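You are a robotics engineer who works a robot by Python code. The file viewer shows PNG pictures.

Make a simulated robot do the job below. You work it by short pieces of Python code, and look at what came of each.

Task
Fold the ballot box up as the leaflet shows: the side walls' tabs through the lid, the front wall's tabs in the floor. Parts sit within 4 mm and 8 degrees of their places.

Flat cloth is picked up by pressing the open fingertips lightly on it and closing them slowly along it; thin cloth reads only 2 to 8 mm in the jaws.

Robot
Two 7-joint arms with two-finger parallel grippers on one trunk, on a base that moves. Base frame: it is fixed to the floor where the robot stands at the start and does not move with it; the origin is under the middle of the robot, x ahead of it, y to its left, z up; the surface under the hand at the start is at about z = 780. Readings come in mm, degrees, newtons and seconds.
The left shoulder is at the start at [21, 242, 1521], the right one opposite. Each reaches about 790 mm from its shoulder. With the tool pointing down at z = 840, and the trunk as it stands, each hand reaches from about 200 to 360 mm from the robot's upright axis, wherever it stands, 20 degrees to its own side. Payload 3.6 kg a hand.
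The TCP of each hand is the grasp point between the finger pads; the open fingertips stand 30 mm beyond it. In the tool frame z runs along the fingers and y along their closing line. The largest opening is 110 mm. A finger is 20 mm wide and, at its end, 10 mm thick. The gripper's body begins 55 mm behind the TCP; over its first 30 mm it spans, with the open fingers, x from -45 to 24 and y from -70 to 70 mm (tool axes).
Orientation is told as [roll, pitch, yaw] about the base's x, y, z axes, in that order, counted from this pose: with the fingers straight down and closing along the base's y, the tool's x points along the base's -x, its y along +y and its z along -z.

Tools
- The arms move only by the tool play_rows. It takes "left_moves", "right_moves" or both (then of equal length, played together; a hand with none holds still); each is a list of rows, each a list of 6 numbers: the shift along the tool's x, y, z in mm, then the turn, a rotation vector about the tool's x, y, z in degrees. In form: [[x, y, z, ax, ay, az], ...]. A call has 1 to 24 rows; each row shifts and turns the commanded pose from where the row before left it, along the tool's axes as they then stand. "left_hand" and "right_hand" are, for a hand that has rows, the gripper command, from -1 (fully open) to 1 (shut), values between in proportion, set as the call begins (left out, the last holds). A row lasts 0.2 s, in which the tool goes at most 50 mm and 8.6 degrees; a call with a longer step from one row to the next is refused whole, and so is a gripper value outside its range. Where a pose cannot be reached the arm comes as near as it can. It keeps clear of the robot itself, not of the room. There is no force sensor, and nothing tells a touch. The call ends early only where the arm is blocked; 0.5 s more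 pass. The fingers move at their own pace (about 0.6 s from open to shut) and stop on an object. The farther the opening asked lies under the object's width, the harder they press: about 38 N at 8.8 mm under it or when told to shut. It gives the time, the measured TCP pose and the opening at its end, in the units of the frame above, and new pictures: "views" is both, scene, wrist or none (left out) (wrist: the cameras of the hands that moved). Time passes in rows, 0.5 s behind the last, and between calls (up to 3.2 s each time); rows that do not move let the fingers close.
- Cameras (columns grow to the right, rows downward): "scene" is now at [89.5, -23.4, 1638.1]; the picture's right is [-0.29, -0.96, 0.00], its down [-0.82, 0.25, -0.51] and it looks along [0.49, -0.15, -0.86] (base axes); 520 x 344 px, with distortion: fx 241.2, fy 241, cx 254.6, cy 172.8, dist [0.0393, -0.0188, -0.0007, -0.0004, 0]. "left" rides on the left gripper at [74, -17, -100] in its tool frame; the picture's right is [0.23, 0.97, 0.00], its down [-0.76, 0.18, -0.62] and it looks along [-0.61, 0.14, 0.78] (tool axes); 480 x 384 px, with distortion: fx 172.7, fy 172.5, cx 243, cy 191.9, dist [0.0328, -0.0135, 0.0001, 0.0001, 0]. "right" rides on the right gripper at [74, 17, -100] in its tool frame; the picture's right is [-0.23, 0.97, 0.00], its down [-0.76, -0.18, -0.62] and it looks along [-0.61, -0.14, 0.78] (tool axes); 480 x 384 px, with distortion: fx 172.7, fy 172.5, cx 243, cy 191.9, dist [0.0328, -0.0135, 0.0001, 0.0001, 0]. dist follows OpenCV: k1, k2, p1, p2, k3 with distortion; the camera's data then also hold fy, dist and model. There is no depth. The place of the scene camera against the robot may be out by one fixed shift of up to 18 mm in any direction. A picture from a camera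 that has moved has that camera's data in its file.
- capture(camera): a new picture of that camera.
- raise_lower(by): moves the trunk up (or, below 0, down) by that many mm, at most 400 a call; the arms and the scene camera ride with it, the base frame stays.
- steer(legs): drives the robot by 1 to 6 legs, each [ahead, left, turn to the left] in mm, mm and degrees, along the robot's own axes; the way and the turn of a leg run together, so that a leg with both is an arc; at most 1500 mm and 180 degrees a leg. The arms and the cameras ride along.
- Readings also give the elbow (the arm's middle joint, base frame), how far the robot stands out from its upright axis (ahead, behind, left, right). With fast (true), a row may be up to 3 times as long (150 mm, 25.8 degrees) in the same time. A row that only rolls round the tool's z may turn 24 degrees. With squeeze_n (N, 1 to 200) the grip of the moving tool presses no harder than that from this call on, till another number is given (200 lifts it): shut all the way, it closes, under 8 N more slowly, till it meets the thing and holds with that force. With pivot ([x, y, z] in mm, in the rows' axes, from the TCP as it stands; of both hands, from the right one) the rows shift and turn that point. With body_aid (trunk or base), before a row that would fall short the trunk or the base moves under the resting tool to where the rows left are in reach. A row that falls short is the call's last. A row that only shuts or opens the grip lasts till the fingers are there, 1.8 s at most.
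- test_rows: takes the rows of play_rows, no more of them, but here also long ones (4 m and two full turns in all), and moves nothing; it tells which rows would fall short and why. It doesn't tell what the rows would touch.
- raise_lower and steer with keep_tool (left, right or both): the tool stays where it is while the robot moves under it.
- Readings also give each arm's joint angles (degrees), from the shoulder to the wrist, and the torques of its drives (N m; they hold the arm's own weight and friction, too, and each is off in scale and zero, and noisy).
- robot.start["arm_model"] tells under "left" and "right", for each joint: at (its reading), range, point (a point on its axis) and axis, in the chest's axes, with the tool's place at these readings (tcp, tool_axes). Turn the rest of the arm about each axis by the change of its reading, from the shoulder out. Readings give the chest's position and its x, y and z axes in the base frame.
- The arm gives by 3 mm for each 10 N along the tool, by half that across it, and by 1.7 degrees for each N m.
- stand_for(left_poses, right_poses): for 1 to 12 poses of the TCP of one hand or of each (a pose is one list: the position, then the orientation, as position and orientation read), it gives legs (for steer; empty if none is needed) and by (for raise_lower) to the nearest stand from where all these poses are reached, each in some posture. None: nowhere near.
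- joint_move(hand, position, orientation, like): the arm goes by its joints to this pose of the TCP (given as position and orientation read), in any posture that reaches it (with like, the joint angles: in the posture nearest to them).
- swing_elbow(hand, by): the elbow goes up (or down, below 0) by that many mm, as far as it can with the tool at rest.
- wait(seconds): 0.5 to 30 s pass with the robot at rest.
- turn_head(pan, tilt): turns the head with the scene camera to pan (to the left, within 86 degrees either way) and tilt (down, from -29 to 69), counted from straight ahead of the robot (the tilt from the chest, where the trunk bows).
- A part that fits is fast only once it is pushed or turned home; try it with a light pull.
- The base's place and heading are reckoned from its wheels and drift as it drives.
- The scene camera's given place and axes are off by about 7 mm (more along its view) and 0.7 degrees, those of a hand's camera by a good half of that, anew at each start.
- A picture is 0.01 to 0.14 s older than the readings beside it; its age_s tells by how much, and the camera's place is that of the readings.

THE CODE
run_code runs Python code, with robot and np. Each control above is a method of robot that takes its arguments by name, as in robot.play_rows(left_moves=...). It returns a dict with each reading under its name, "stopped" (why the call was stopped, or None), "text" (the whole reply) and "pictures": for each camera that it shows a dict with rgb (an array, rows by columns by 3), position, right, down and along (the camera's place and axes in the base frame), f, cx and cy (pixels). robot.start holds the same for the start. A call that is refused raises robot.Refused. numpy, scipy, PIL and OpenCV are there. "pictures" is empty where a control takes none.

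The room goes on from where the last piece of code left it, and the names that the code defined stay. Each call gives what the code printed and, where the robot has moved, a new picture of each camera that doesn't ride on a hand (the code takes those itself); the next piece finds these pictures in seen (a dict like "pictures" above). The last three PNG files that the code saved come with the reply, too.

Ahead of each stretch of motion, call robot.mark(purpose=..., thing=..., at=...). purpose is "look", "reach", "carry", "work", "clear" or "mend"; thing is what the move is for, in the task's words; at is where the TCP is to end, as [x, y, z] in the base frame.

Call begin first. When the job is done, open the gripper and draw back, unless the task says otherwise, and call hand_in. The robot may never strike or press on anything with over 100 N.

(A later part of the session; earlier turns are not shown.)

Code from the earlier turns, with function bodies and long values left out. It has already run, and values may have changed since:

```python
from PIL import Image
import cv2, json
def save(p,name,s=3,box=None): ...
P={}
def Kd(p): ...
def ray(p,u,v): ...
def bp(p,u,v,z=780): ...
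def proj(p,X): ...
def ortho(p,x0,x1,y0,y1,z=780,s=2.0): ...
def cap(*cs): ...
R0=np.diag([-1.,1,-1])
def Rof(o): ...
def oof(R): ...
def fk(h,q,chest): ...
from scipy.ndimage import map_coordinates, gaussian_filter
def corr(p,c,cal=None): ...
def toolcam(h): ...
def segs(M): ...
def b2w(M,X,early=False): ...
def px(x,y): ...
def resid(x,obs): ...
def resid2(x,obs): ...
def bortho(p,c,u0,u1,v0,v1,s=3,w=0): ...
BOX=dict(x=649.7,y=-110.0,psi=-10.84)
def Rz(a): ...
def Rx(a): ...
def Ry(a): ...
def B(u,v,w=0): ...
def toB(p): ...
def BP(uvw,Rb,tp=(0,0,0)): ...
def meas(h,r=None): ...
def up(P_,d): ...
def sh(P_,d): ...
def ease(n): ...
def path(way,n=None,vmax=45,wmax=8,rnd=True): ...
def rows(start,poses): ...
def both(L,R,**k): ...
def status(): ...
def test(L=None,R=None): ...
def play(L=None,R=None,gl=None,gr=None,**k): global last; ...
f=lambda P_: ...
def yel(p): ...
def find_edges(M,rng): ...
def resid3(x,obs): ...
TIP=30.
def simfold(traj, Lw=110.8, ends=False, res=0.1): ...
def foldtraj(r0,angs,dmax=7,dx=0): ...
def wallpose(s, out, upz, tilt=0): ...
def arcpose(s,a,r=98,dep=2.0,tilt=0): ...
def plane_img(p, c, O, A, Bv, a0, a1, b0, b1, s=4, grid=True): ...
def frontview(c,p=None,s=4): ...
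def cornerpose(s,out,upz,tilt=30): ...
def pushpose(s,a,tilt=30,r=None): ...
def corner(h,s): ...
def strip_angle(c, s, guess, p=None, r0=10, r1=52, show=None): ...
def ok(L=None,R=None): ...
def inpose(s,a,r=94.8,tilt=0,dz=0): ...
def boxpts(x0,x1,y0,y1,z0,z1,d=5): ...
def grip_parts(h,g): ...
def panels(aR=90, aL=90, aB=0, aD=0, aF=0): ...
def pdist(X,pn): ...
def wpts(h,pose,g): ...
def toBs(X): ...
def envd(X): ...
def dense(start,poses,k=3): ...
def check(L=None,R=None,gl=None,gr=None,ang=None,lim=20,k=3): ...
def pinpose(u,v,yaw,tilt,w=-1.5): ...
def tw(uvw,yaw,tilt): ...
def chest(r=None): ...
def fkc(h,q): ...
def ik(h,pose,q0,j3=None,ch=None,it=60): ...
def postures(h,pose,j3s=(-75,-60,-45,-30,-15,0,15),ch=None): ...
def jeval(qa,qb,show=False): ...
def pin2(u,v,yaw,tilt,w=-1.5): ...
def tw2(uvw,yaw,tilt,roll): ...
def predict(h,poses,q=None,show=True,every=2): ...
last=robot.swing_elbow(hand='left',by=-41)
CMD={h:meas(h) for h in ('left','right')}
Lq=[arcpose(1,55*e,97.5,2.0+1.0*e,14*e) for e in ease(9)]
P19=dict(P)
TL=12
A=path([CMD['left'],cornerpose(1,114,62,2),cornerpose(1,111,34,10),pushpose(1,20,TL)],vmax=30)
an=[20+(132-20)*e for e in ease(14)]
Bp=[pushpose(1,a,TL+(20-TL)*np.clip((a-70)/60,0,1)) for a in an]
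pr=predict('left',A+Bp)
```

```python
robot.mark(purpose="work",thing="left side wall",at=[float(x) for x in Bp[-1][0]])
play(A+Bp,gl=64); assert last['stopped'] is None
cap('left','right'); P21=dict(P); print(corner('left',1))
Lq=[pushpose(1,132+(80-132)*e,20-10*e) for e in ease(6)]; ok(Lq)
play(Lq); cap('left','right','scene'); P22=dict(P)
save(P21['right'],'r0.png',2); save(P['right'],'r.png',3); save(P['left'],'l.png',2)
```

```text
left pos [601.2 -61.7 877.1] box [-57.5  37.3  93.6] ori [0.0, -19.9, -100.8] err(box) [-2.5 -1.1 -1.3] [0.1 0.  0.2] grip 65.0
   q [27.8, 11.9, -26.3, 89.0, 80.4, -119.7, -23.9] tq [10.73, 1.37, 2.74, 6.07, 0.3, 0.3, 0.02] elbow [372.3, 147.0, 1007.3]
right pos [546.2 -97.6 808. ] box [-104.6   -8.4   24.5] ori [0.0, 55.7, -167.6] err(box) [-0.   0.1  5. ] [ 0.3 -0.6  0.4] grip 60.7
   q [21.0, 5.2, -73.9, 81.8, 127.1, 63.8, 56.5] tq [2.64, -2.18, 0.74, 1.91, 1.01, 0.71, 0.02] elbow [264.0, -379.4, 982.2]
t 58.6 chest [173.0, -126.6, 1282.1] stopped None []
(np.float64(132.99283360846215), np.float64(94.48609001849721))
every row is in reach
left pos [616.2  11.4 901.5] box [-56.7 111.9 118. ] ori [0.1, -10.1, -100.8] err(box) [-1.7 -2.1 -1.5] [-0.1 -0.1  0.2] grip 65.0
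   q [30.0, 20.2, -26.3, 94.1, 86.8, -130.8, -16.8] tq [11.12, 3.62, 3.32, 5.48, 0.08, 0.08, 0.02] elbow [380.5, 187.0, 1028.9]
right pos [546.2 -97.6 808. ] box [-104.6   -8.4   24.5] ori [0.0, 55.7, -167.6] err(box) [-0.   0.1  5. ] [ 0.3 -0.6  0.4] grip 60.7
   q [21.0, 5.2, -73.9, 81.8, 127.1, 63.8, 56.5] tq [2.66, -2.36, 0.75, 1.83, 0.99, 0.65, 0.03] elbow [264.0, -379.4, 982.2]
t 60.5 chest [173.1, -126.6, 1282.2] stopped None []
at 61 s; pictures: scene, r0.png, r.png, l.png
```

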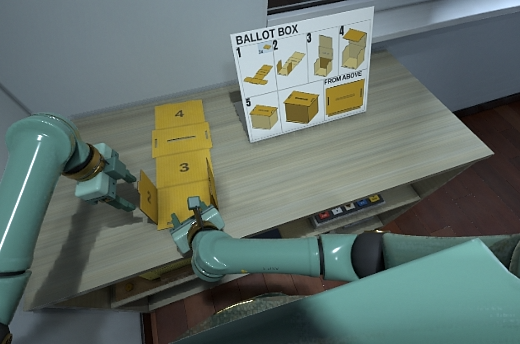

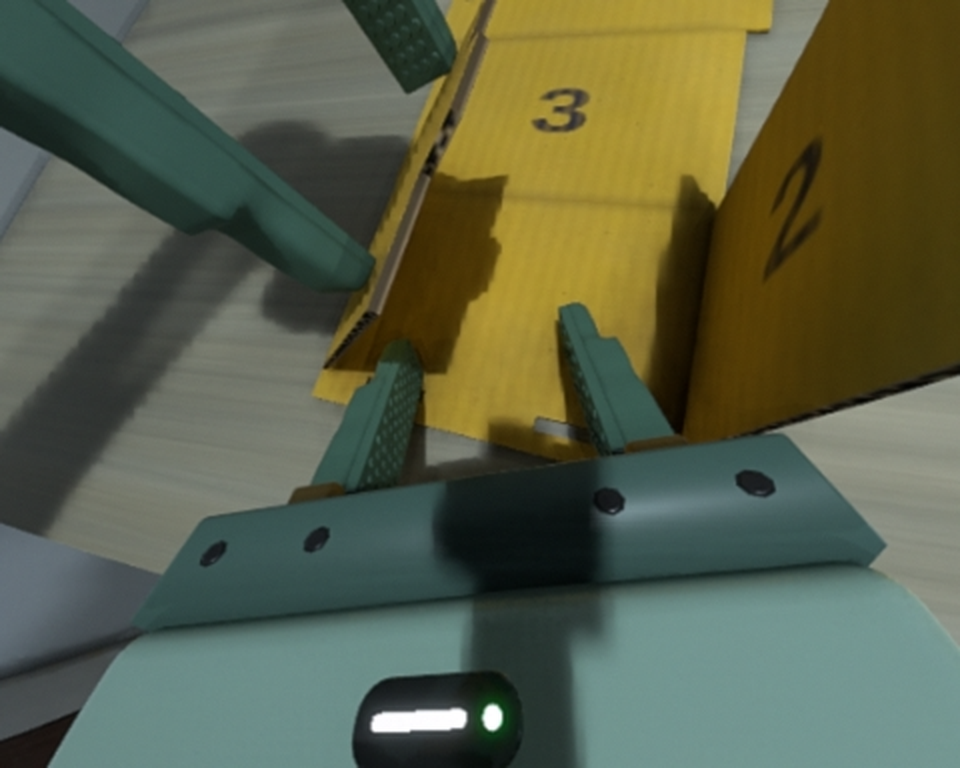

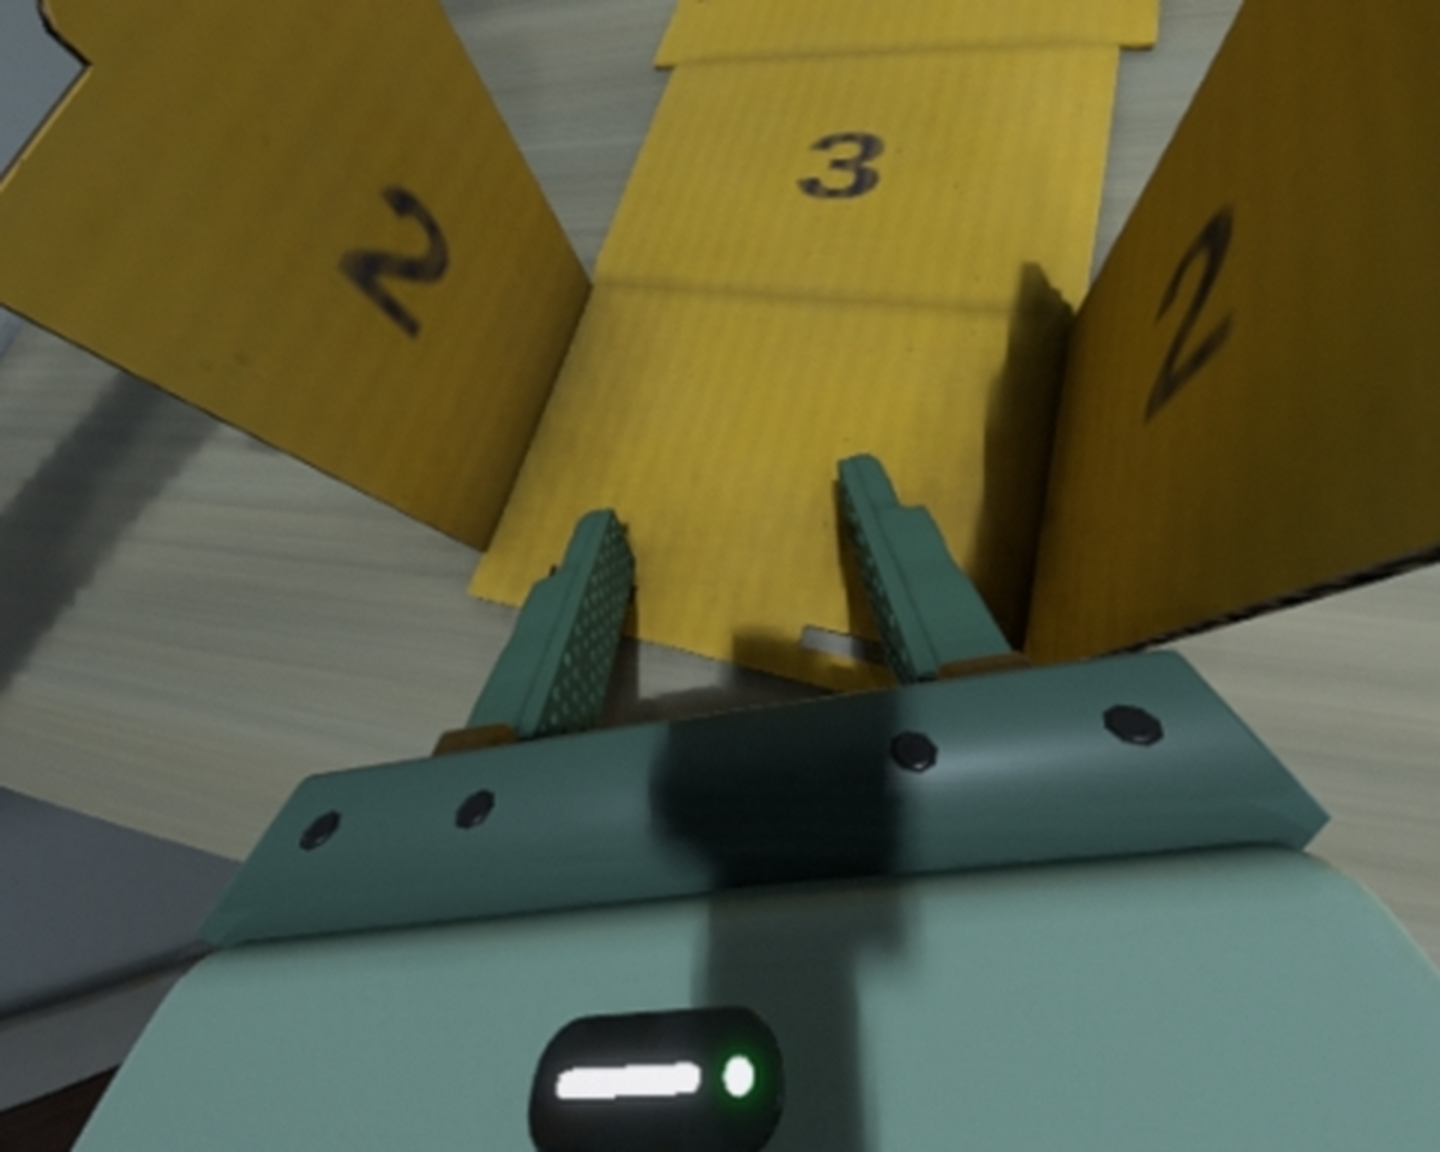

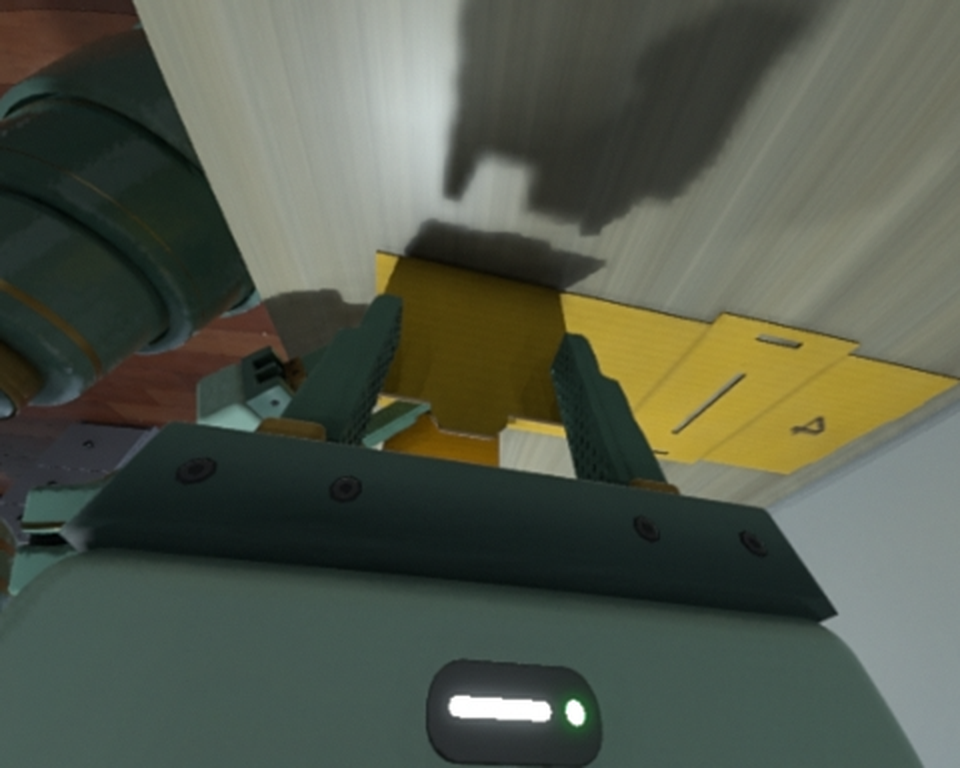

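```python
def fit_line(p,c,a,b,mode='grad',rng=3,sc=3.):
    # a,b in pixels of the sc-times picture; returns plane normal in box axes
    a=(np.array(a,float)+.5)/sc-.5; b=(np.array(b,float)+.5)/sc-.5
    f=p['rgb'].astype(float); K,d=Kd(p); q=corr(p,c)
    N=cv2.undistortPoints(np.array([[a,b]]),K,d)[0]
    for it in range(3):
        n_=int(np.linalg.norm(b-a)); T=np.linspace(0,1,n_)[:,None]; Xn=N[0]+(N[1]-N[0])*T
        uv=cv2.projectPoints(np.c_[Xn,np.ones(n_)],np.zeros(3),np.zeros(3),K,d)[0][:,0]
        t=np.gradient(uv,axis=0); t/=np.linalg.norm(t,axis=1)[:,None]; nn=np.c_[-t[:,1],t[:,0]]
        r_=rng if it==0 else 1.5; s=np.arange(-r_-1,r_+1.01,.1); G=uv[:,None]+s[None,:,None]*nn[:,None]
        I=np.stack([map_coordinates(f[...,k],[G[...,1],G[...,0]],order=3,mode='nearest') for k in range(3)],-1)
        I=gaussian_filter(I,(2,3,0))
        if mode=='dark': S=-I.sum(2)
        elif mode=='yel': S=np.abs(np.gradient((I[...,0]+I[...,1])/2-I[...,2],axis=1))
        elif mode=='up': S=np.gradient(I.sum(2),axis=1)
        elif mode=='down': S=-np.gradient(I.sum(2),axis=1)
        else: S=np.linalg.norm(np.gradient(I,axis=1),axis=2)
        k=S[:,10:-10].argmax(1)+10; pts=uv+s[k][:,None]*nn
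        U=cv2.undistortPoints(pts[None],K,d)[0]; m=np.ones(n_,bool); m[:2]=m[-2:]=False
        for _ in range(3):
            c0=U[m].mean(0); V=np.linalg.svd(U[m]-c0)[2]; e=(U-c0)@V[1]*p['f']; m=abs(e)<max(.15,2.5*np.median(abs(e))*1.48)
        N=np.array([c0+((x-c0)@V[0])*V[0] for x in N])
    A=np.stack([q['right'],q['down'],q['along']],1); n=Rz(BOX['psi']).T@A@np.cross(np.r_[N[0],1],np.r_[N[1],1])
    return n/np.linalg.norm(n),round(float(e[m].std()),2),toB(q['position'])
def wall_a(n,s): return np.degrees(np.arctan2(-s*n[1],n[2]))%180
def measure_R(p,verbose=True):
    Ls={'bL':((597,272),(668,80),'yel'),'bR':((1092,265),(1117,60),'yel'),'c0':((610,285),(1010,310),'dark'),'c1':((690,62),(1100,44),'dark'),
        'fe':((645,640),(730,662),'grad'),'hL':((497,530),(585,305),'grad'),
        'Lr':((580,265),(448,15),'yel'),'Lf':((470,543),(20,312),'dark'),'Rr':((1095,275),(1235,10),'yel'),'Rf':((1120,647),(1425,555),'dark')}
    out={}
    for k,(a,b,m) in Ls.items(): out[k]=fit_line(p,'right',a,b,m,rng=4)
    if verbose:
        print({k:v[1] for k,v in out.items()}, out['bL'][2].round(1))
        print('u-lines: n_u',[round(np.degrees(out[k][0][0]),2) for k in ('bL','bR','hL')],'v-lines: n_v',[round(np.degrees(out[k][0][1]),2) for k in ('c0','c1','fe')])
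        print('left',[round(wall_a(out[k][0],1),2) for k in ('Lr','Lf')],'right',[round(wall_a(out[k][0],-1),2) for k in ('Rr','Rf')])
        for k in out: print(k,out[k][0].round(3))
    return out
o=measure_R(P22['right'])
```

```text
Traceback (most recent call last):
  File "code54", line 39, in <module>
    o=measure_R(P22['right'])
  File "code54", line 32, in measure_R
    for k,(a,b,m) in Ls.items(): out[k]=fit_line(p,'right',a,b,m,rng=4)
                                        ~~~~~~~~^^^^^^^^^^^^^^^^^^^^^^^
  File "code54", line 8, in fit_line
    n_=int(np.linalg.norm(b-a)); T=np.linspace(0,1,n_)[:,None]; Xn=N[0]+(N[1]-N[0])*T
                                                                         ~^^^
IndexError: index 1 is out of bounds for axis 0 with size 1
at 61 s; pictures: none, as the robot has not moved
```

```python
def und(pts,K,d): return cv2.undistortPoints(np.array(pts,float).reshape(-1,1,2),K,d).reshape(-1,2)
def fit_line(p,c,a,b,mode='grad',rng=3,sc=3.):
    a=(np.array(a,float)+.5)/sc-.5; b=(np.array(b,float)+.5)/sc-.5
    f=p['rgb'].astype(float); K,d=Kd(p); q=corr(p,c)
    N=und([a,b],K,d)
    for it in range(3):
        n_=int(np.linalg.norm(b-a)); T=np.linspace(0,1,n_)[:,None]; Xn=N[0]+(N[1]-N[0])*T
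        uv=cv2.projectPoints(np.c_[Xn,np.ones(n_)],np.zeros(3),np.zeros(3),K,d)[0].reshape(-1,2)
        t=np.gradient(uv,axis=0); t/=np.linalg.norm(t,axis=1)[:,None]; nn=np.c_[-t[:,1],t[:,0]]
        r_=rng if it==0 else 1.5; s=np.arange(-r_-1,r_+1.01,.1); G=uv[:,None]+s[None,:,None]*nn[:,None]
        I=np.stack([map_coordinates(f[...,k],[G[...,1],G[...,0]],order=3,mode='nearest') for k in range(3)],-1)
        I=gaussian_filter(I,(2,3,0))
        if mode=='dark': S=-I.sum(2)
        elif mode=='yel': S=np.abs(np.gradient((I[...,0]+I[...,1])/2-I[...,2],axis=1))
        elif mode=='up': S=np.gradient(I.sum(2),axis=1)
        elif mode=='down': S=-np.gradient(I.sum(2),axis=1)
        else: S=np.linalg.norm(np.gradient(I,axis=1),axis=2)
        k=S[:,10:-10].argmax(1)+10; pts=uv+s[k][:,None]*nn
        U=und(pts,K,d); m=np.ones(n_,bool); m[:2]=m[-2:]=False
        for _ in range(3):
            c0=U[m].mean(0); V=np.linalg.svd(U[m]-c0)[2]; e=(U-c0)@V[1]*p['f']; m=abs(e)<max(.15,2.5*np.median(abs(e))*1.48)
        N=np.array([c0+((x-c0)@V[0])*V[0] for x in N])
    A=np.stack([q['right'],q['down'],q['along']],1); n=Rz(BOX['psi']).T@A@np.cross(np.r_[N[0],1],np.r_[N[1],1])
    return n/np.linalg.norm(n),round(float(e[m].std()),2),toB(q['position'])
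o=measure_R(P22['right'])
```

```text
{'bL': 0.06, 'bR': 0.07, 'c0': 0.11, 'c1': 0.11, 'fe': 0.11, 'hL': 0.05, 'Lr': 0.1, 'Lf': 0.24, 'Rr': 0.1, 'Rf': 0.31} [-136.2  -39.6  138.8]
u-lines: n_u [np.float64(0.08), np.float64(0.33), np.float64(0.13)] v-lines: n_v [np.float64(-0.17), np.float64(-0.25), np.float64(-0.04)]
left [np.float64(89.93), np.float64(87.45)] right [np.float64(91.04), np.float64(90.19)]
bL [ 0.001 -0.758 -0.653]
bR [ 0.006 -0.957  0.29 ]
c0 [-0.727 -0.003 -0.687]
c1 [-0.497 -0.004 -0.867]
fe [-0.997 -0.001 -0.078]
hL [ 0.002 -0.766 -0.643]
Lr [ 0.674 -0.739  0.001]
Lf [ 0.981 -0.196  0.009]
Rr [-0.271 -0.962  0.017]
Rf [-0.847 -0.532  0.002]
at 61 s; pictures: none, as the robot has not moved
```

```python
def lcorner(u,v,w,tilt=12): return BP((u,v,w),Rx(-tilt)@Rz(-90)@R0,(-9.5,0,TIP))
Lq=path([CMD['left'],lcorner(-54,102,138),lcorner(-52,60,142),lcorner(-52,-30,135),lcorner(-52,-62,115)],vmax=40)+[lcorner(-52,-67,114),lcorner(-52,-70.5,114)]
pr=predict('left',Lq,every=4); check(Lq,gl=30,ang=dict(aR=91,aL=90)); ok(Lq)
robot.mark(purpose="work",thing="right side wall",at=[float(x) for x in Lq[-1][0]])
play(Lq,gl=6)
def quick():
    cap('right'); p=P['right']
    a=fit_line(p,'right',(580,265),(448,15),'yel',4); b=fit_line(p,'right',(1095,275),(1235,10),'yel',4)
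    pp,R_=meas('left'); print('left',round(wall_a(a[0],1),2),a[1],'right',round(wall_a(b[0],-1),2),b[1],'L corner',toB(pp+R_@[-9.5,0,TIP]).round(1))
quick(); cap('left'); save(P['left'],'l.png',3); save(P['right'],'r.png',2)
```

```text
1 [  31.   21.  -26.   95.   90. -133.  -14.] elbow [ 386.  194. 1029.] chest [ 196.  341. -239.]
   5 [  37.   13.  -35.   96.   94. -138.    1.] elbow [ 411.  146. 1036.] chest [ 225.  296. -230.]
   9 [  37.    3.  -39.   88.   81. -131.   -2.] elbow [ 405.   90. 1030.] chest [ 226.  240. -236.]
   10 [  37.    3.  -39.   88.   81. -131.   -2.] elbow [ 405.   87. 1031.] chest [ 226.  238. -235.]
{'left tips R': (8.3, 10.0), 'left tips Rtab': (7.0, 10.0), 'left tips L': (16.2, 0.3), 'left tips Ltab': (13.0, 3.3), 'left fing Rtab': (14.0, 10.0), 'left fing L': (19.9, 0.3), 'left fing Ltab': (19.4, 0.3), 'right tips floor': (-1.2, 10.0), 'right tips table': (-2.7, 10.0), 'right fing floor': (4.4, 0.3), 'right fing R': (13.7, 0.3), 'right fing table': (7.6, 0.3), 'right body R': (6.7, 0.3), 'right body table': (16.6, 10.0), 'hands': (22.0, 10.0)}
every row is in reach
left pos [ 590.1 -154.   924.1] box [-50.8 -55.4 140.6] ori [-0.2, -11.8, -101.0] err(box) [ 1.2 -0.4 -0.8] [ 0.2  0.2 -0. ] grip 28.3
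   q [37.8, 3.3, -40.4, 88.1, 81.8, -130.4, -1.0] tq [11.91, -1.58, 3.75, 5.93, 0.11, 0.18, -0.01] elbow [408.3, 88.5, 1031.6]
right pos [546.2 -97.7 808. ] box [-104.6   -8.5   24.5] ori [0.0, 55.7, -167.6] err(box) [ 0. -0.  5.] [ 0.3 -0.6  0.4] grip 60.7
   q [21.0, 5.2, -73.9, 81.9, 127.1, 63.9, 56.4] tq [2.66, -1.83, 0.71, 2.23, 1.04, 0.67, 0.01] elbow [259.2, -382.2, 982.2]
t 63.1 chest [173.2, -126.7, 1281.7] stopped None []
left 90.19 0.09 right 91.01 0.12 L corner [-50.9 -70.8 113.2]
at 64 s; pictures: scene, l.png, r.png
```

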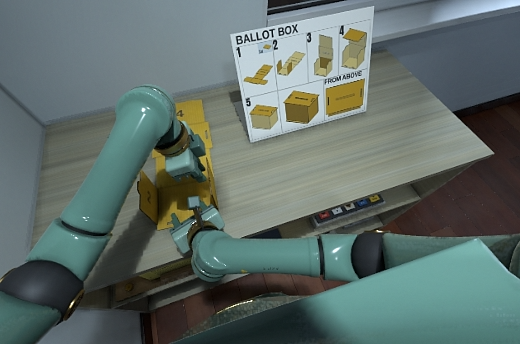

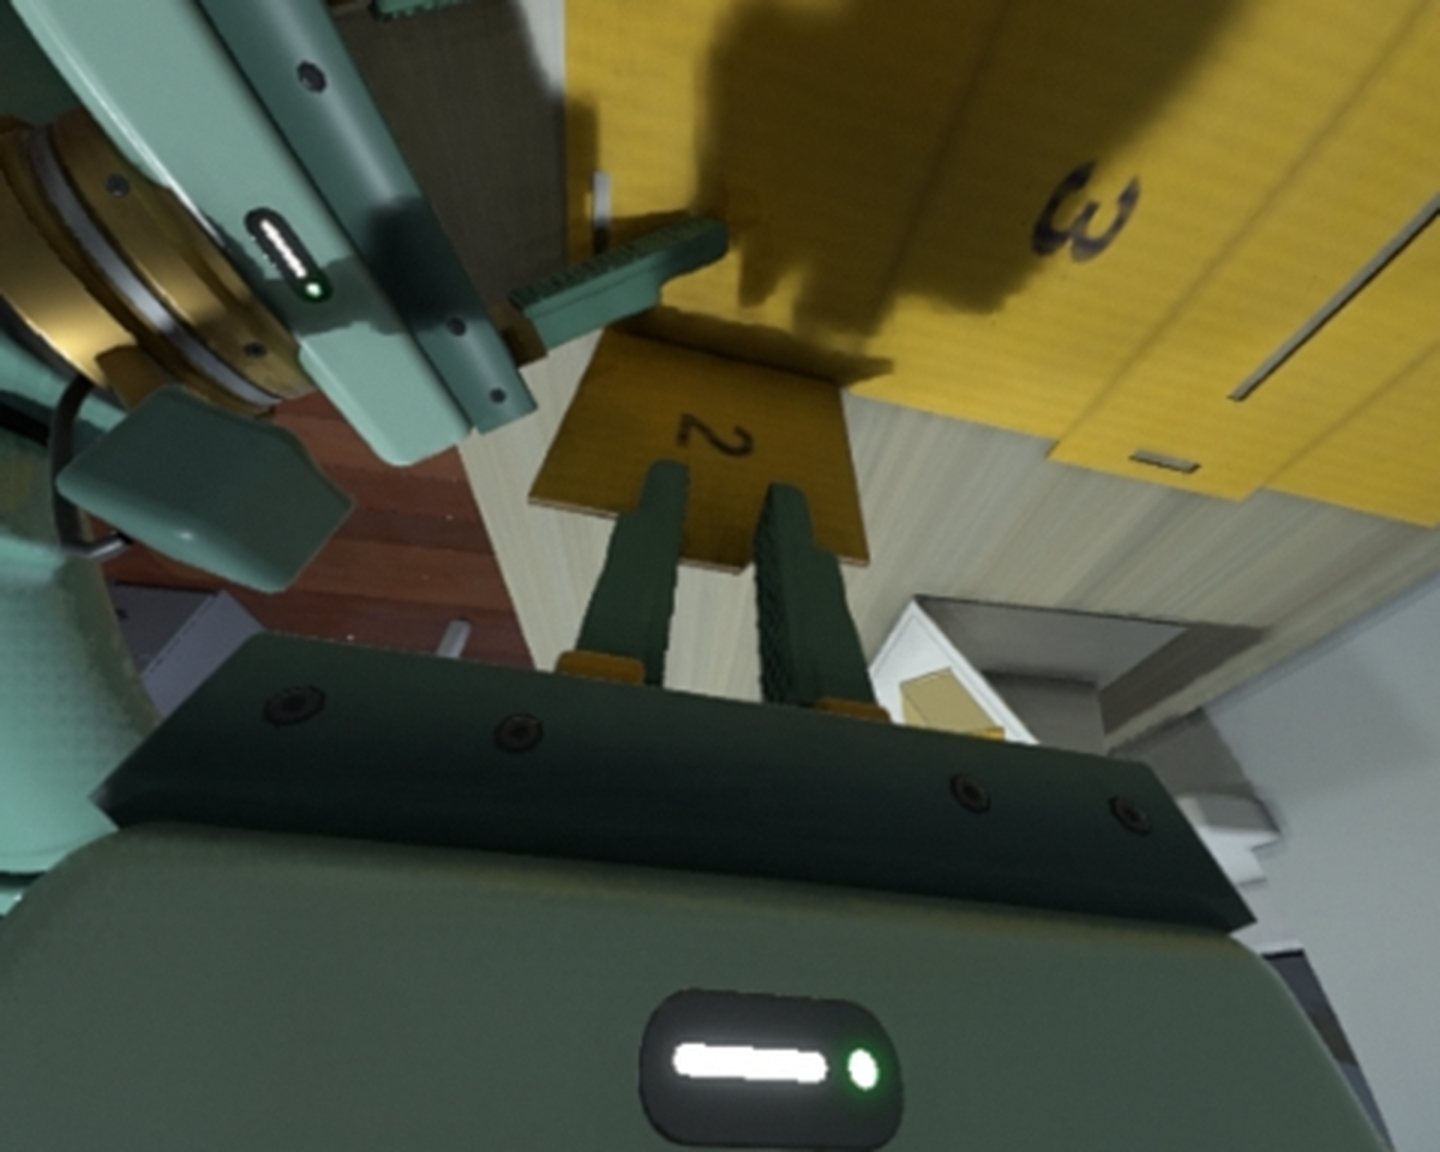

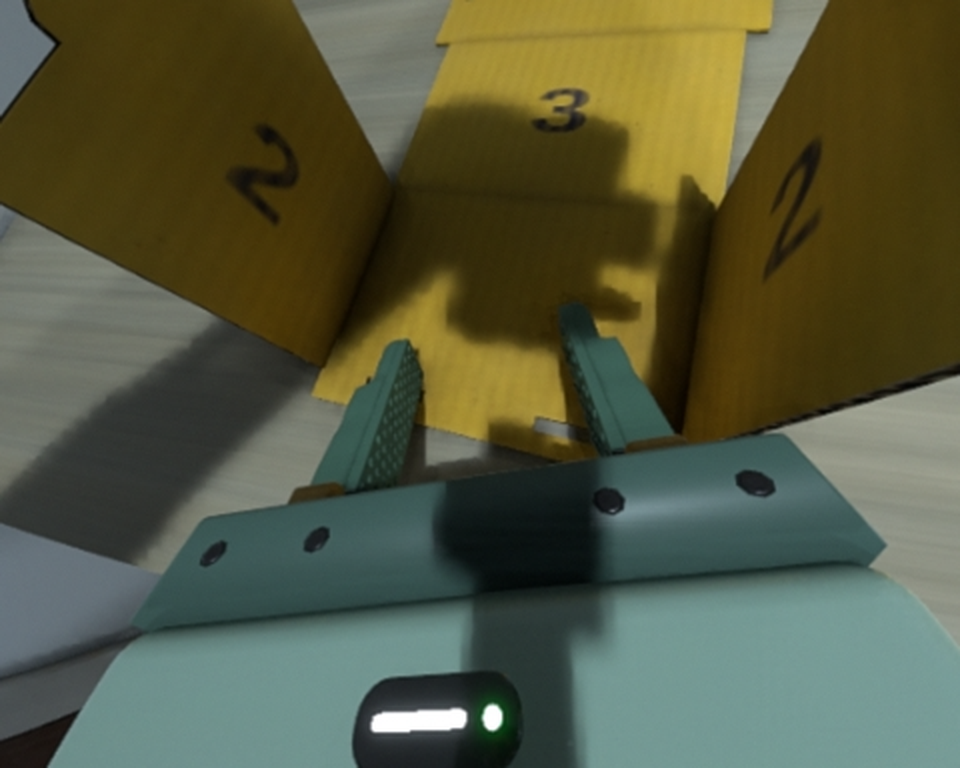

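```python
def quick():
    cap('right'); p=P['right']
    a=fit_line(p,'right',(580,265),(448,15),'yel',4); b=fit_line(p,'right',(1095,275),(1235,10),'yel',4)
    pp,R_=meas('left'); print('>> left',round(wall_a(a[0],1),2),a[1],'right',round(wall_a(b[0],-1),2),b[1],'L corner',toB(pp+R_@[-9.5,0,TIP]).round(1),last['left_grip_width']); return wall_a(b[0],-1)
play([lcorner(-52,-73.3,114),lcorner(-52,-75.0,114)],squeeze_n=200); a=quick()
```

```text
left pos [ 588.3 -157.1  923.1] box [-51.9 -58.8 139.6] ori [0.0, -11.7, -101.0] err(box) [ 0.1  0.7 -1.8] [ 0.3 -0.  -0. ] grip 6.8
   q [38.0, 2.8, -40.8, 87.6, 81.1, -129.9, -1.0] tq [12.42, -2.28, 3.14, 5.44, 0.04, 0.16, 0.03] elbow [410.7, 84.2, 1031.9]
right pos [546.2 -97.7 808. ] box [-104.6   -8.5   24.5] ori [0.0, 55.7, -167.6] err(box) [ 0. -0.  5.] [ 0.3 -0.6  0.4] grip 60.7
   q [21.0, 5.2, -73.9, 81.9, 127.1, 63.9, 56.4] tq [2.55, -1.87, 0.73, 2.14, 1.0, 0.75, 0.02] elbow [259.2, -382.2, 982.2]
t 64.8 chest [173.2, -126.8, 1281.7] stopped None []
>> left 90.39 0.1 right 90.91 0.06 L corner [-51.9 -74.2 112.1] 6.8
at 65 s; pictures: scene
```

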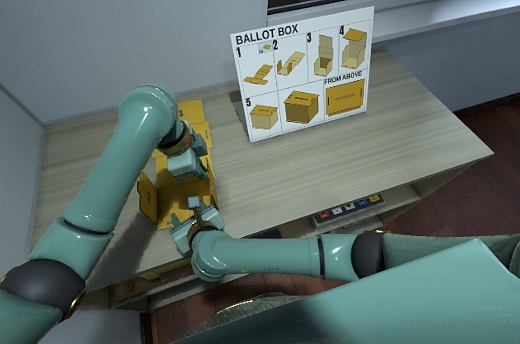

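```python
play([lcorner(-52,-77.0,114)]); a=quick()
```

```text
left pos [ 586.9 -159.7  924.3] box [-52.8 -61.6 140.8] ori [-0.1, -11.7, -101.0] err(box) [-0.8 -0.1 -0.6] [ 0.3  0.1 -0. ] grip 6.8
   q [38.0, 2.6, -41.0, 87.6, 81.0, -129.9, -0.9] tq [12.69, -2.48, 3.02, 5.41, -0.02, 0.19, 0.05] elbow [405.5, 85.9, 1031.0]
right pos [546.2 -97.7 808. ] box [-104.6   -8.5   24.5] ori [0.0, 55.7, -167.6] err(box) [ 0. -0.  5.] [ 0.3 -0.6  0.4] grip 60.7
   q [21.0, 5.2, -73.9, 81.9, 127.1, 63.9, 56.4] tq [2.61, -2.43, 0.69, 1.88, 1.01, 0.69, 0.04] elbow [259.2, -382.2, 982.2]
t 65.3 chest [173.2, -126.8, 1281.7] stopped None []
>> left 90.38 0.1 right 90.54 0.12 L corner [-52.9 -77.  113.3] 6.8
at 65 s; pictures: scene
```

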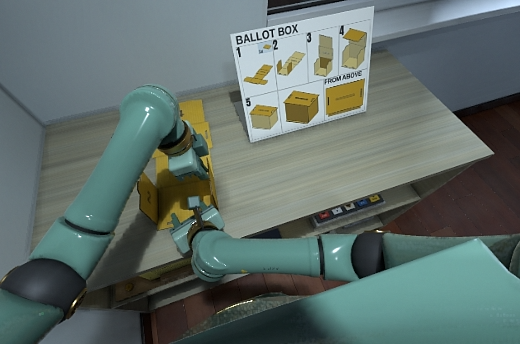

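```python
play([lcorner(-52,-78.2,114)]); a=quick()
```

```text
left pos [ 587.5 -161.3  925.2] box [-51.9 -63.1 141.7] ori [-0.1, -11.7, -101.0] err(box) [ 0.1 -0.4  0.3] [ 0.3  0.1 -0. ] grip 6.8
   q [38.2, 2.4, -41.0, 87.4, 81.1, -129.9, -0.7] tq [12.5, -2.54, 2.99, 5.4, 0.08, 0.08, 0.04] elbow [407.9, 84.4, 1031.5]
right pos [546.2 -97.7 808. ] box [-104.6   -8.5   24.5] ori [0.0, 55.7, -167.6] err(box) [ 0. -0.  5.] [ 0.3 -0.6  0.4] grip 60.7
   q [21.0, 5.2, -73.9, 81.9, 127.1, 63.9, 56.4] tq [2.61, -2.32, 0.77, 1.94, 0.98, 0.7, 0.03] elbow [259.2, -382.2, 982.2]
t 65.7 chest [173.2, -126.8, 1281.7] stopped None []
>> left 90.35 0.1 right 89.99 0.06 L corner [-52.  -78.5 114.2] 6.8
at 66 s; pictures: scene
```

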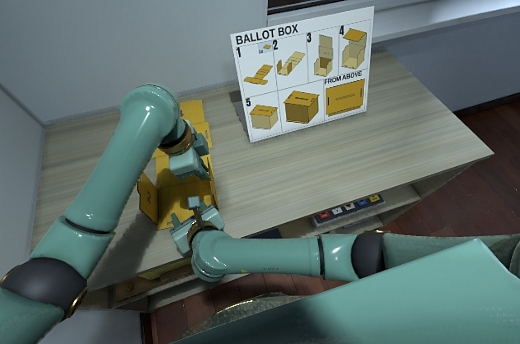

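```python
def lc(u,v,w,tilt=0,lean=0,yaw=0,g=0):  # -x tip corner at uvw; tilt outboard, lean toward the robot, yaw of the tool's heading
    return BP((u,v,w),Ry(-lean)@Rz(yaw)@Rx(-tilt)@Rz(-90)@R0,(-9.5,g/2,TIP))
print((Rz(BOX['psi']).T@lc(0,0,0,55,0,30)[1]).round(2))
Lq=path([CMD['left'],lcorner(-50,-62,122),lc(10,0,138,6),lc(62,90,128,0)],vmax=40)
pr=predict('left',Lq,every=3); check(Lq,gl=6,ang=dict(aR=90,aL=90)); test(Lq)
# chest after lowering 100 (extrapolated)
cp,ca=chest(); C=np.array(ca).T; print(cp,np.degrees(np.arcsin(-ca[0][2])))
C2=C@Ry(3.5); ch2=(cp+[24,-2.5,-100],C2.T)
for nm,ps in (('p1',lc(93.5,80,-3)),('p2a',lc(135,80,40,55,0,30,80)),('p2b',lc(135,80,40,50,0,20,80)),('up',lc(1.5,85,165,60))):
    print(nm); postures('left',ps,(-30,-10),ch2)
postures('right',CMD['right'],(-74,-60),ch2)
```

```text
[[-0.29  0.87  0.41]
 [ 0.5   0.5  -0.71]
 [-0.82 -0.   -0.57]]
   1 [  38.    4.  -40.   89.   83. -131.   -0.] elbow [ 411.   94. 1034.] chest [ 231.  245. -231.]
   4 [  49.    6.  -36.   74.   84. -133.  -10.] elbow [ 454.  103. 1074.] chest [ 269.  258. -188.]
   7 [  55.    8.  -35.   60.   76. -126.  -26.] elbow [ 476.  113. 1102.] chest [ 288.  271. -158.]
{'left tips R': (8.7, 0.3), 'left tips Rtab': (5.8, 0.3), 'left fing Rtab': (14.7, 0.3), 'right tips floor': (-1.2, 7.0), 'right tips table': (-2.7, 7.0), 'right fing floor': (4.4, 0.3), 'right fing R': (14.6, 7.0), 'right fing table': (7.6, 0.3), 'right body R': (7.5, 0.3), 'right body table': (16.6, 7.0), 'hands': (34.5, 0.3)}
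every row is in reach
[ 173.2 -126.8 1281.7] 4.341443694632255
p1
   [ 58.   3. -30.  51. 165. 118.  66.] margin -1 elbow(chest) [ 297.  243. -144.] base [497.  82. 998.]
   [  58.    3.  -30.   51.   64. -118.  -34.] margin 26 elbow(chest) [ 297.  243. -144.] base [497.  82. 998.]
   [ 55.  -6. -10.  51. 142. 121.  55.] margin 17 elbow(chest) [ 289.  206. -155.] base [483.  47. 989.]
   [  55.   -6.  -10.   51.   45. -121.  -42.] margin 17 elbow(chest) [ 289.  206. -155.] base [483.  47. 989.]
p2a
   [  40.   25.  -30.   74. -119.   68.  103.] margin 45 elbow(chest) [ 225.  362. -204.] base [430. 210. 949.]
   [ 40.  25. -30.  74.  99. -68. -40.] margin 48 elbow(chest) [ 225.  362. -204.] base [430. 210. 949.]
   [  36.   13.  -10.   74. -140.   85.   92.] margin 24 elbow(chest) [ 220.  308. -231.] base [416. 157. 923.]
   [ 36.  13. -10.  74.  89. -85. -39.] margin 36 elbow(chest) [ 220.  308. -231.] base [416. 157. 923.]
p2b
   [  46.   23.  -30.   65. -123.   83.   89.] margin 41 elbow(chest) [ 249.  352. -183.] base [455. 196. 967.]
   [ 46.  23. -30.  65. 104. -83. -44.] margin 46 elbow(chest) [ 249.  352. -183.] base [455. 196. 967.]
   [  42.   13.  -10.   65. -146.   98.   79.] margin 18 elbow(chest) [ 247.  305. -206.] base [445. 151. 944.]
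   [ 42.  13. -10.  65.  93. -98. -42.] margin 36 elbow(chest) [ 247.  305. -206.] base [445. 151. 944.]
up
   [  47.   38.  -30.   84. -105.  102.   78.] margin 59 elbow(chest) [ 222.  424. -155.] base [441. 271. 998.]
   [  47.   38.  -30.   84.  138. -102.  -38.] margin 26 elbow(chest) [ 222.  424. -155.] base [441. 271. 998.]
   [  41.   25.  -10.   84. -133.  124.   69.] margin 31 elbow(chest) [ 229.  368. -195.] base [436. 216. 957.]
   [  41.   25.  -10.   84.  133. -124.  -25.] margin 31 elbow(chest) [ 229.  368. -195.] base [436. 215. 957.]
   [ 25.   8. -74. 105. 127.  86.  37.] margin 31 elbow(chest) [ 162. -258. -279.] base [ 291. -399.  884.]
   [ 26.   8. -74. 105.  -3. -86. -93.] margin 31 elbow(chest) [ 162. -258. -279.] base [ 291. -399.  884.]
   [ 12.   2. -60. 105. 125.  76.  26.] margin 25 elbow(chest) [  98. -229. -303.] base [ 228. -363.  868.]
   [  12.    2.  -60.  105.  -12.  -76. -112.] margin 25 elbow(chest) [  98. -229. -303.] base [ 228. -363.  868.]
at 66 s; pictures: scene
```

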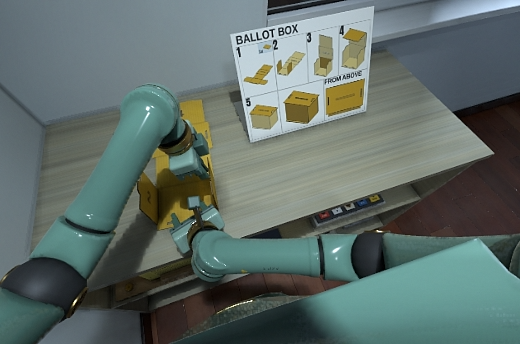

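```python
robot.mark(purpose="reach",thing="back wall",at=[float(x) for x in lc(93.5,88,-3)[0]])
play(Lq,gl=0); 
cap('right'); o=measure_R(P['right']) 
last=robot.raise_lower(by=-95,keep_tool='right'); CMD['left']=meas('left'); status()
cap('left','right','scene'); P23=dict(P); save(P['left'],'l.png',2); save(P['right'],'r.png',2)
```

```text
left pos [731.5 -24.1 943.6] box [ 63.3  99.1 160.1] ori [0.0, -0.1, -100.9] err(box) [ 1.3 -0.4  2.1] [-0.1 -0.   0.1] grip 0.0
   q [55.4, 8.6, -35.3, 59.8, 77.0, -126.1, -25.0] tq [15.68, 1.12, 3.3, 5.58, -0.18, 0.04, 0.05] elbow [477.6, 112.8, 1103.5]
right pos [546.2 -97.6 808. ] box [-104.6   -8.4   24.5] ori [0.0, 55.7, -167.6] err(box) [-0.   0.1  5. ] [ 0.3 -0.6  0.4] grip 60.7
   q [21.0, 5.2, -73.9, 82.0, 127.1, 63.9, 56.3] tq [2.8, -2.34, 0.74, 1.68, 1.04, 0.67, 0.04] elbow [259.2, -382.2, 982.2]
t 67.6 chest [173.3, -127.7, 1281.0] stopped None []
{'bL': 0.04, 'bR': 0.05, 'c0': 0.12, 'c1': 0.11, 'fe': 0.1, 'hL': 0.06, 'Lr': 0.11, 'Lf': 0.27, 'Rr': 0.06, 'Rf': 0.21} [-136.2  -39.5  138.8]
u-lines: n_u [np.float64(0.1), np.float64(0.36), np.float64(0.17)] v-lines: n_v [np.float64(-0.16), np.float64(-0.23), np.float64(-0.05)]
left [np.float64(90.06), np.float64(87.26)] right [np.float64(89.87), np.float64(88.44)]
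bL [ 0.002 -0.758 -0.652]
bR [ 0.006 -0.957  0.291]
c0 [-0.727 -0.003 -0.686]
c1 [-0.498 -0.004 -0.867]
fe [-0.997 -0.001 -0.077]
hL [ 0.003 -0.766 -0.643]
Lr [ 0.673 -0.74  -0.001]
Lf [ 0.981 -0.195  0.009]
Rr [-0.291 -0.957 -0.002]
Rf [-0.867 -0.499 -0.014]
left pos [729.3 -24.1 847.1] box [61.1 98.7 63.6] ori [0.1, 0.0, -100.9] err(box) [0. 0. 0.] [0. 0. 0.] grip 0.0
   q [56.5, 13.5, -39.7, 70.4, 84.2, -129.3, -16.9] tq [15.92, 1.23, 4.27, 4.78, -0.19, 0.06, -0.03] elbow [491.0, 138.3, 996.0]
right pos [546.4 -97.8 808. ] box [-104.4   -8.6   24.5] ori [0.1, 55.7, -167.6] err(box) [ 0.2 -0.1  5. ] [ 0.2 -0.7  0.3] grip 60.7
   q [24.4, 7.8, -72.9, 104.6, 126.1, 84.2, 36.4] tq [2.97, -2.61, 1.02, 2.29, 0.93, 0.74, 0.03] elbow [283.5, -394.9, 887.5]
t 69.6 chest [198.3, -129.7, 1186.6] stopped None []
at 70 s; pictures: scene, l.png, r.png
```

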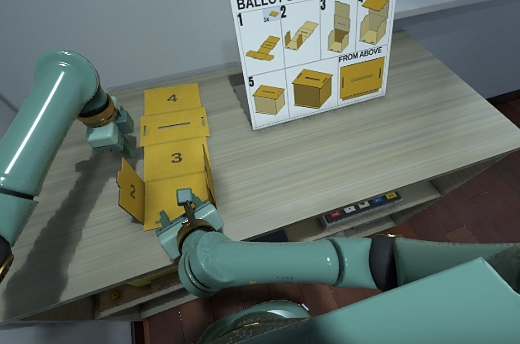

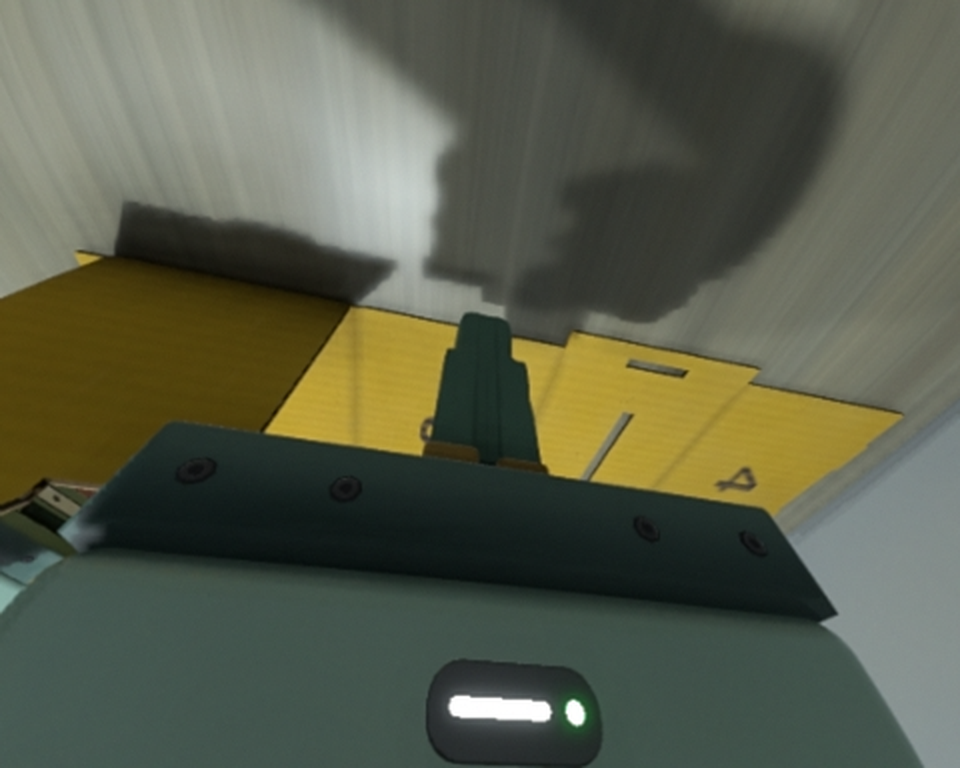

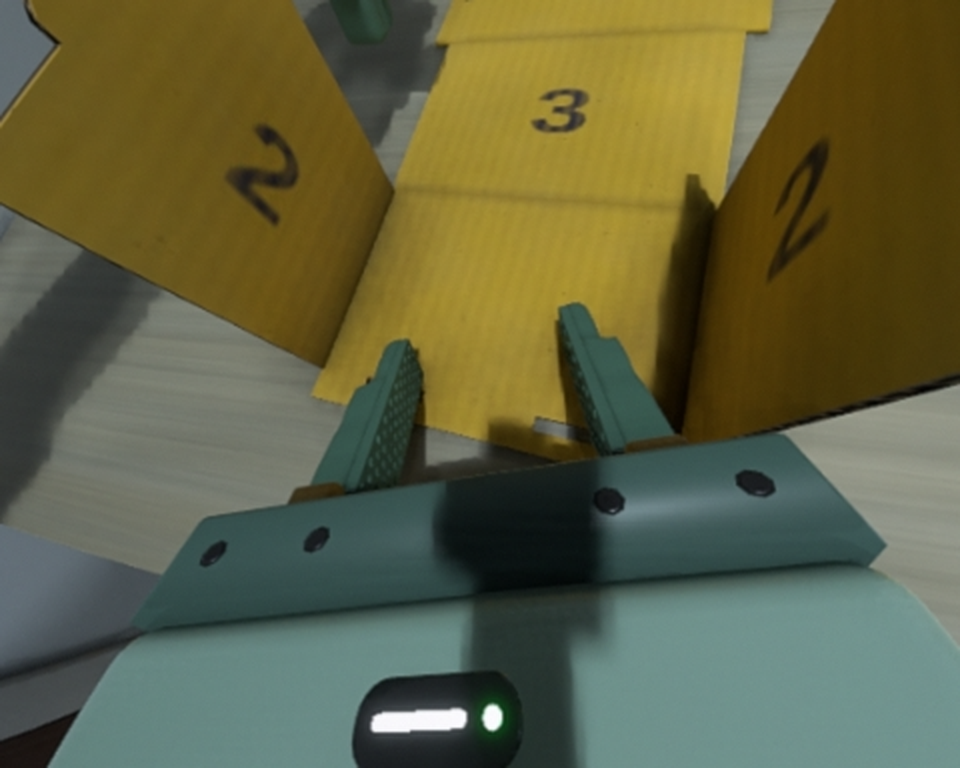

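```python
Lq=path([CMD['left'],lc(90,88,10),lc(92,86.5,-3.6)],vmax=20); check(Lq,ang=dict(aR=90,aL=90),lim=15); ok(Lq)
play(Lq); cap('left')
Image.fromarray(np.vstack([plane_img(pp['left'],'left',(0,0,0),(1,0,0),(0,1,0),-10,240,50,110,6) for pp in (P23,P)])).save('o1.png'); save(P['left'],'l.png',5,(140,100,380,260))
```

```text
{'left tips back': (3.3, 4.0), 'left tips lid': (9.5, 4.0), 'left tips table': (-0.4, 4.0), 'left body L': (8.0, 0.3), 'right tips floor': (-1.2, 4.0), 'right tips table': (-2.7, 4.0), 'right fing floor': (4.4, 0.3), 'right fing R': (14.6, 4.0), 'right fing table': (7.6, 0.3), 'right body R': (7.5, 0.3), 'hands': (148.5, 4.0)}
every row is in reach
left pos [759.1 -31.7 809.7] box [91.8 96.9 26.2] ori [0.0, -0.1, -100.9] err(box) [-0.2  0.9 -0.2] [-0.1 -0.   0.1] grip 0.0
   q [60.9, 7.8, -41.2, 51.0, 73.0, -113.0, -32.6] tq [15.55, 2.17, 3.23, 4.69, -0.33, 0.19, 0.03] elbow [502.6, 102.4, 1009.1]
right pos [545.8 -97.4 807. ] box [-105.    -8.3   23.5] ori [0.1, 55.8, -167.6] err(box) [-0.4  0.2  4. ] [ 0.3 -0.8  0.3] grip 60.7
   q [24.4, 7.8, -72.9, 104.5, 126.2, 84.1, 36.6] tq [2.67, -2.23, 0.8, 2.82, 0.84, 0.87, -0.04] elbow [284.8, -396.4, 884.7]
t 70.8 chest [197.8, -131.1, 1187.3] stopped None []
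at 71 s; pictures: scene, o1.png, l.png
```

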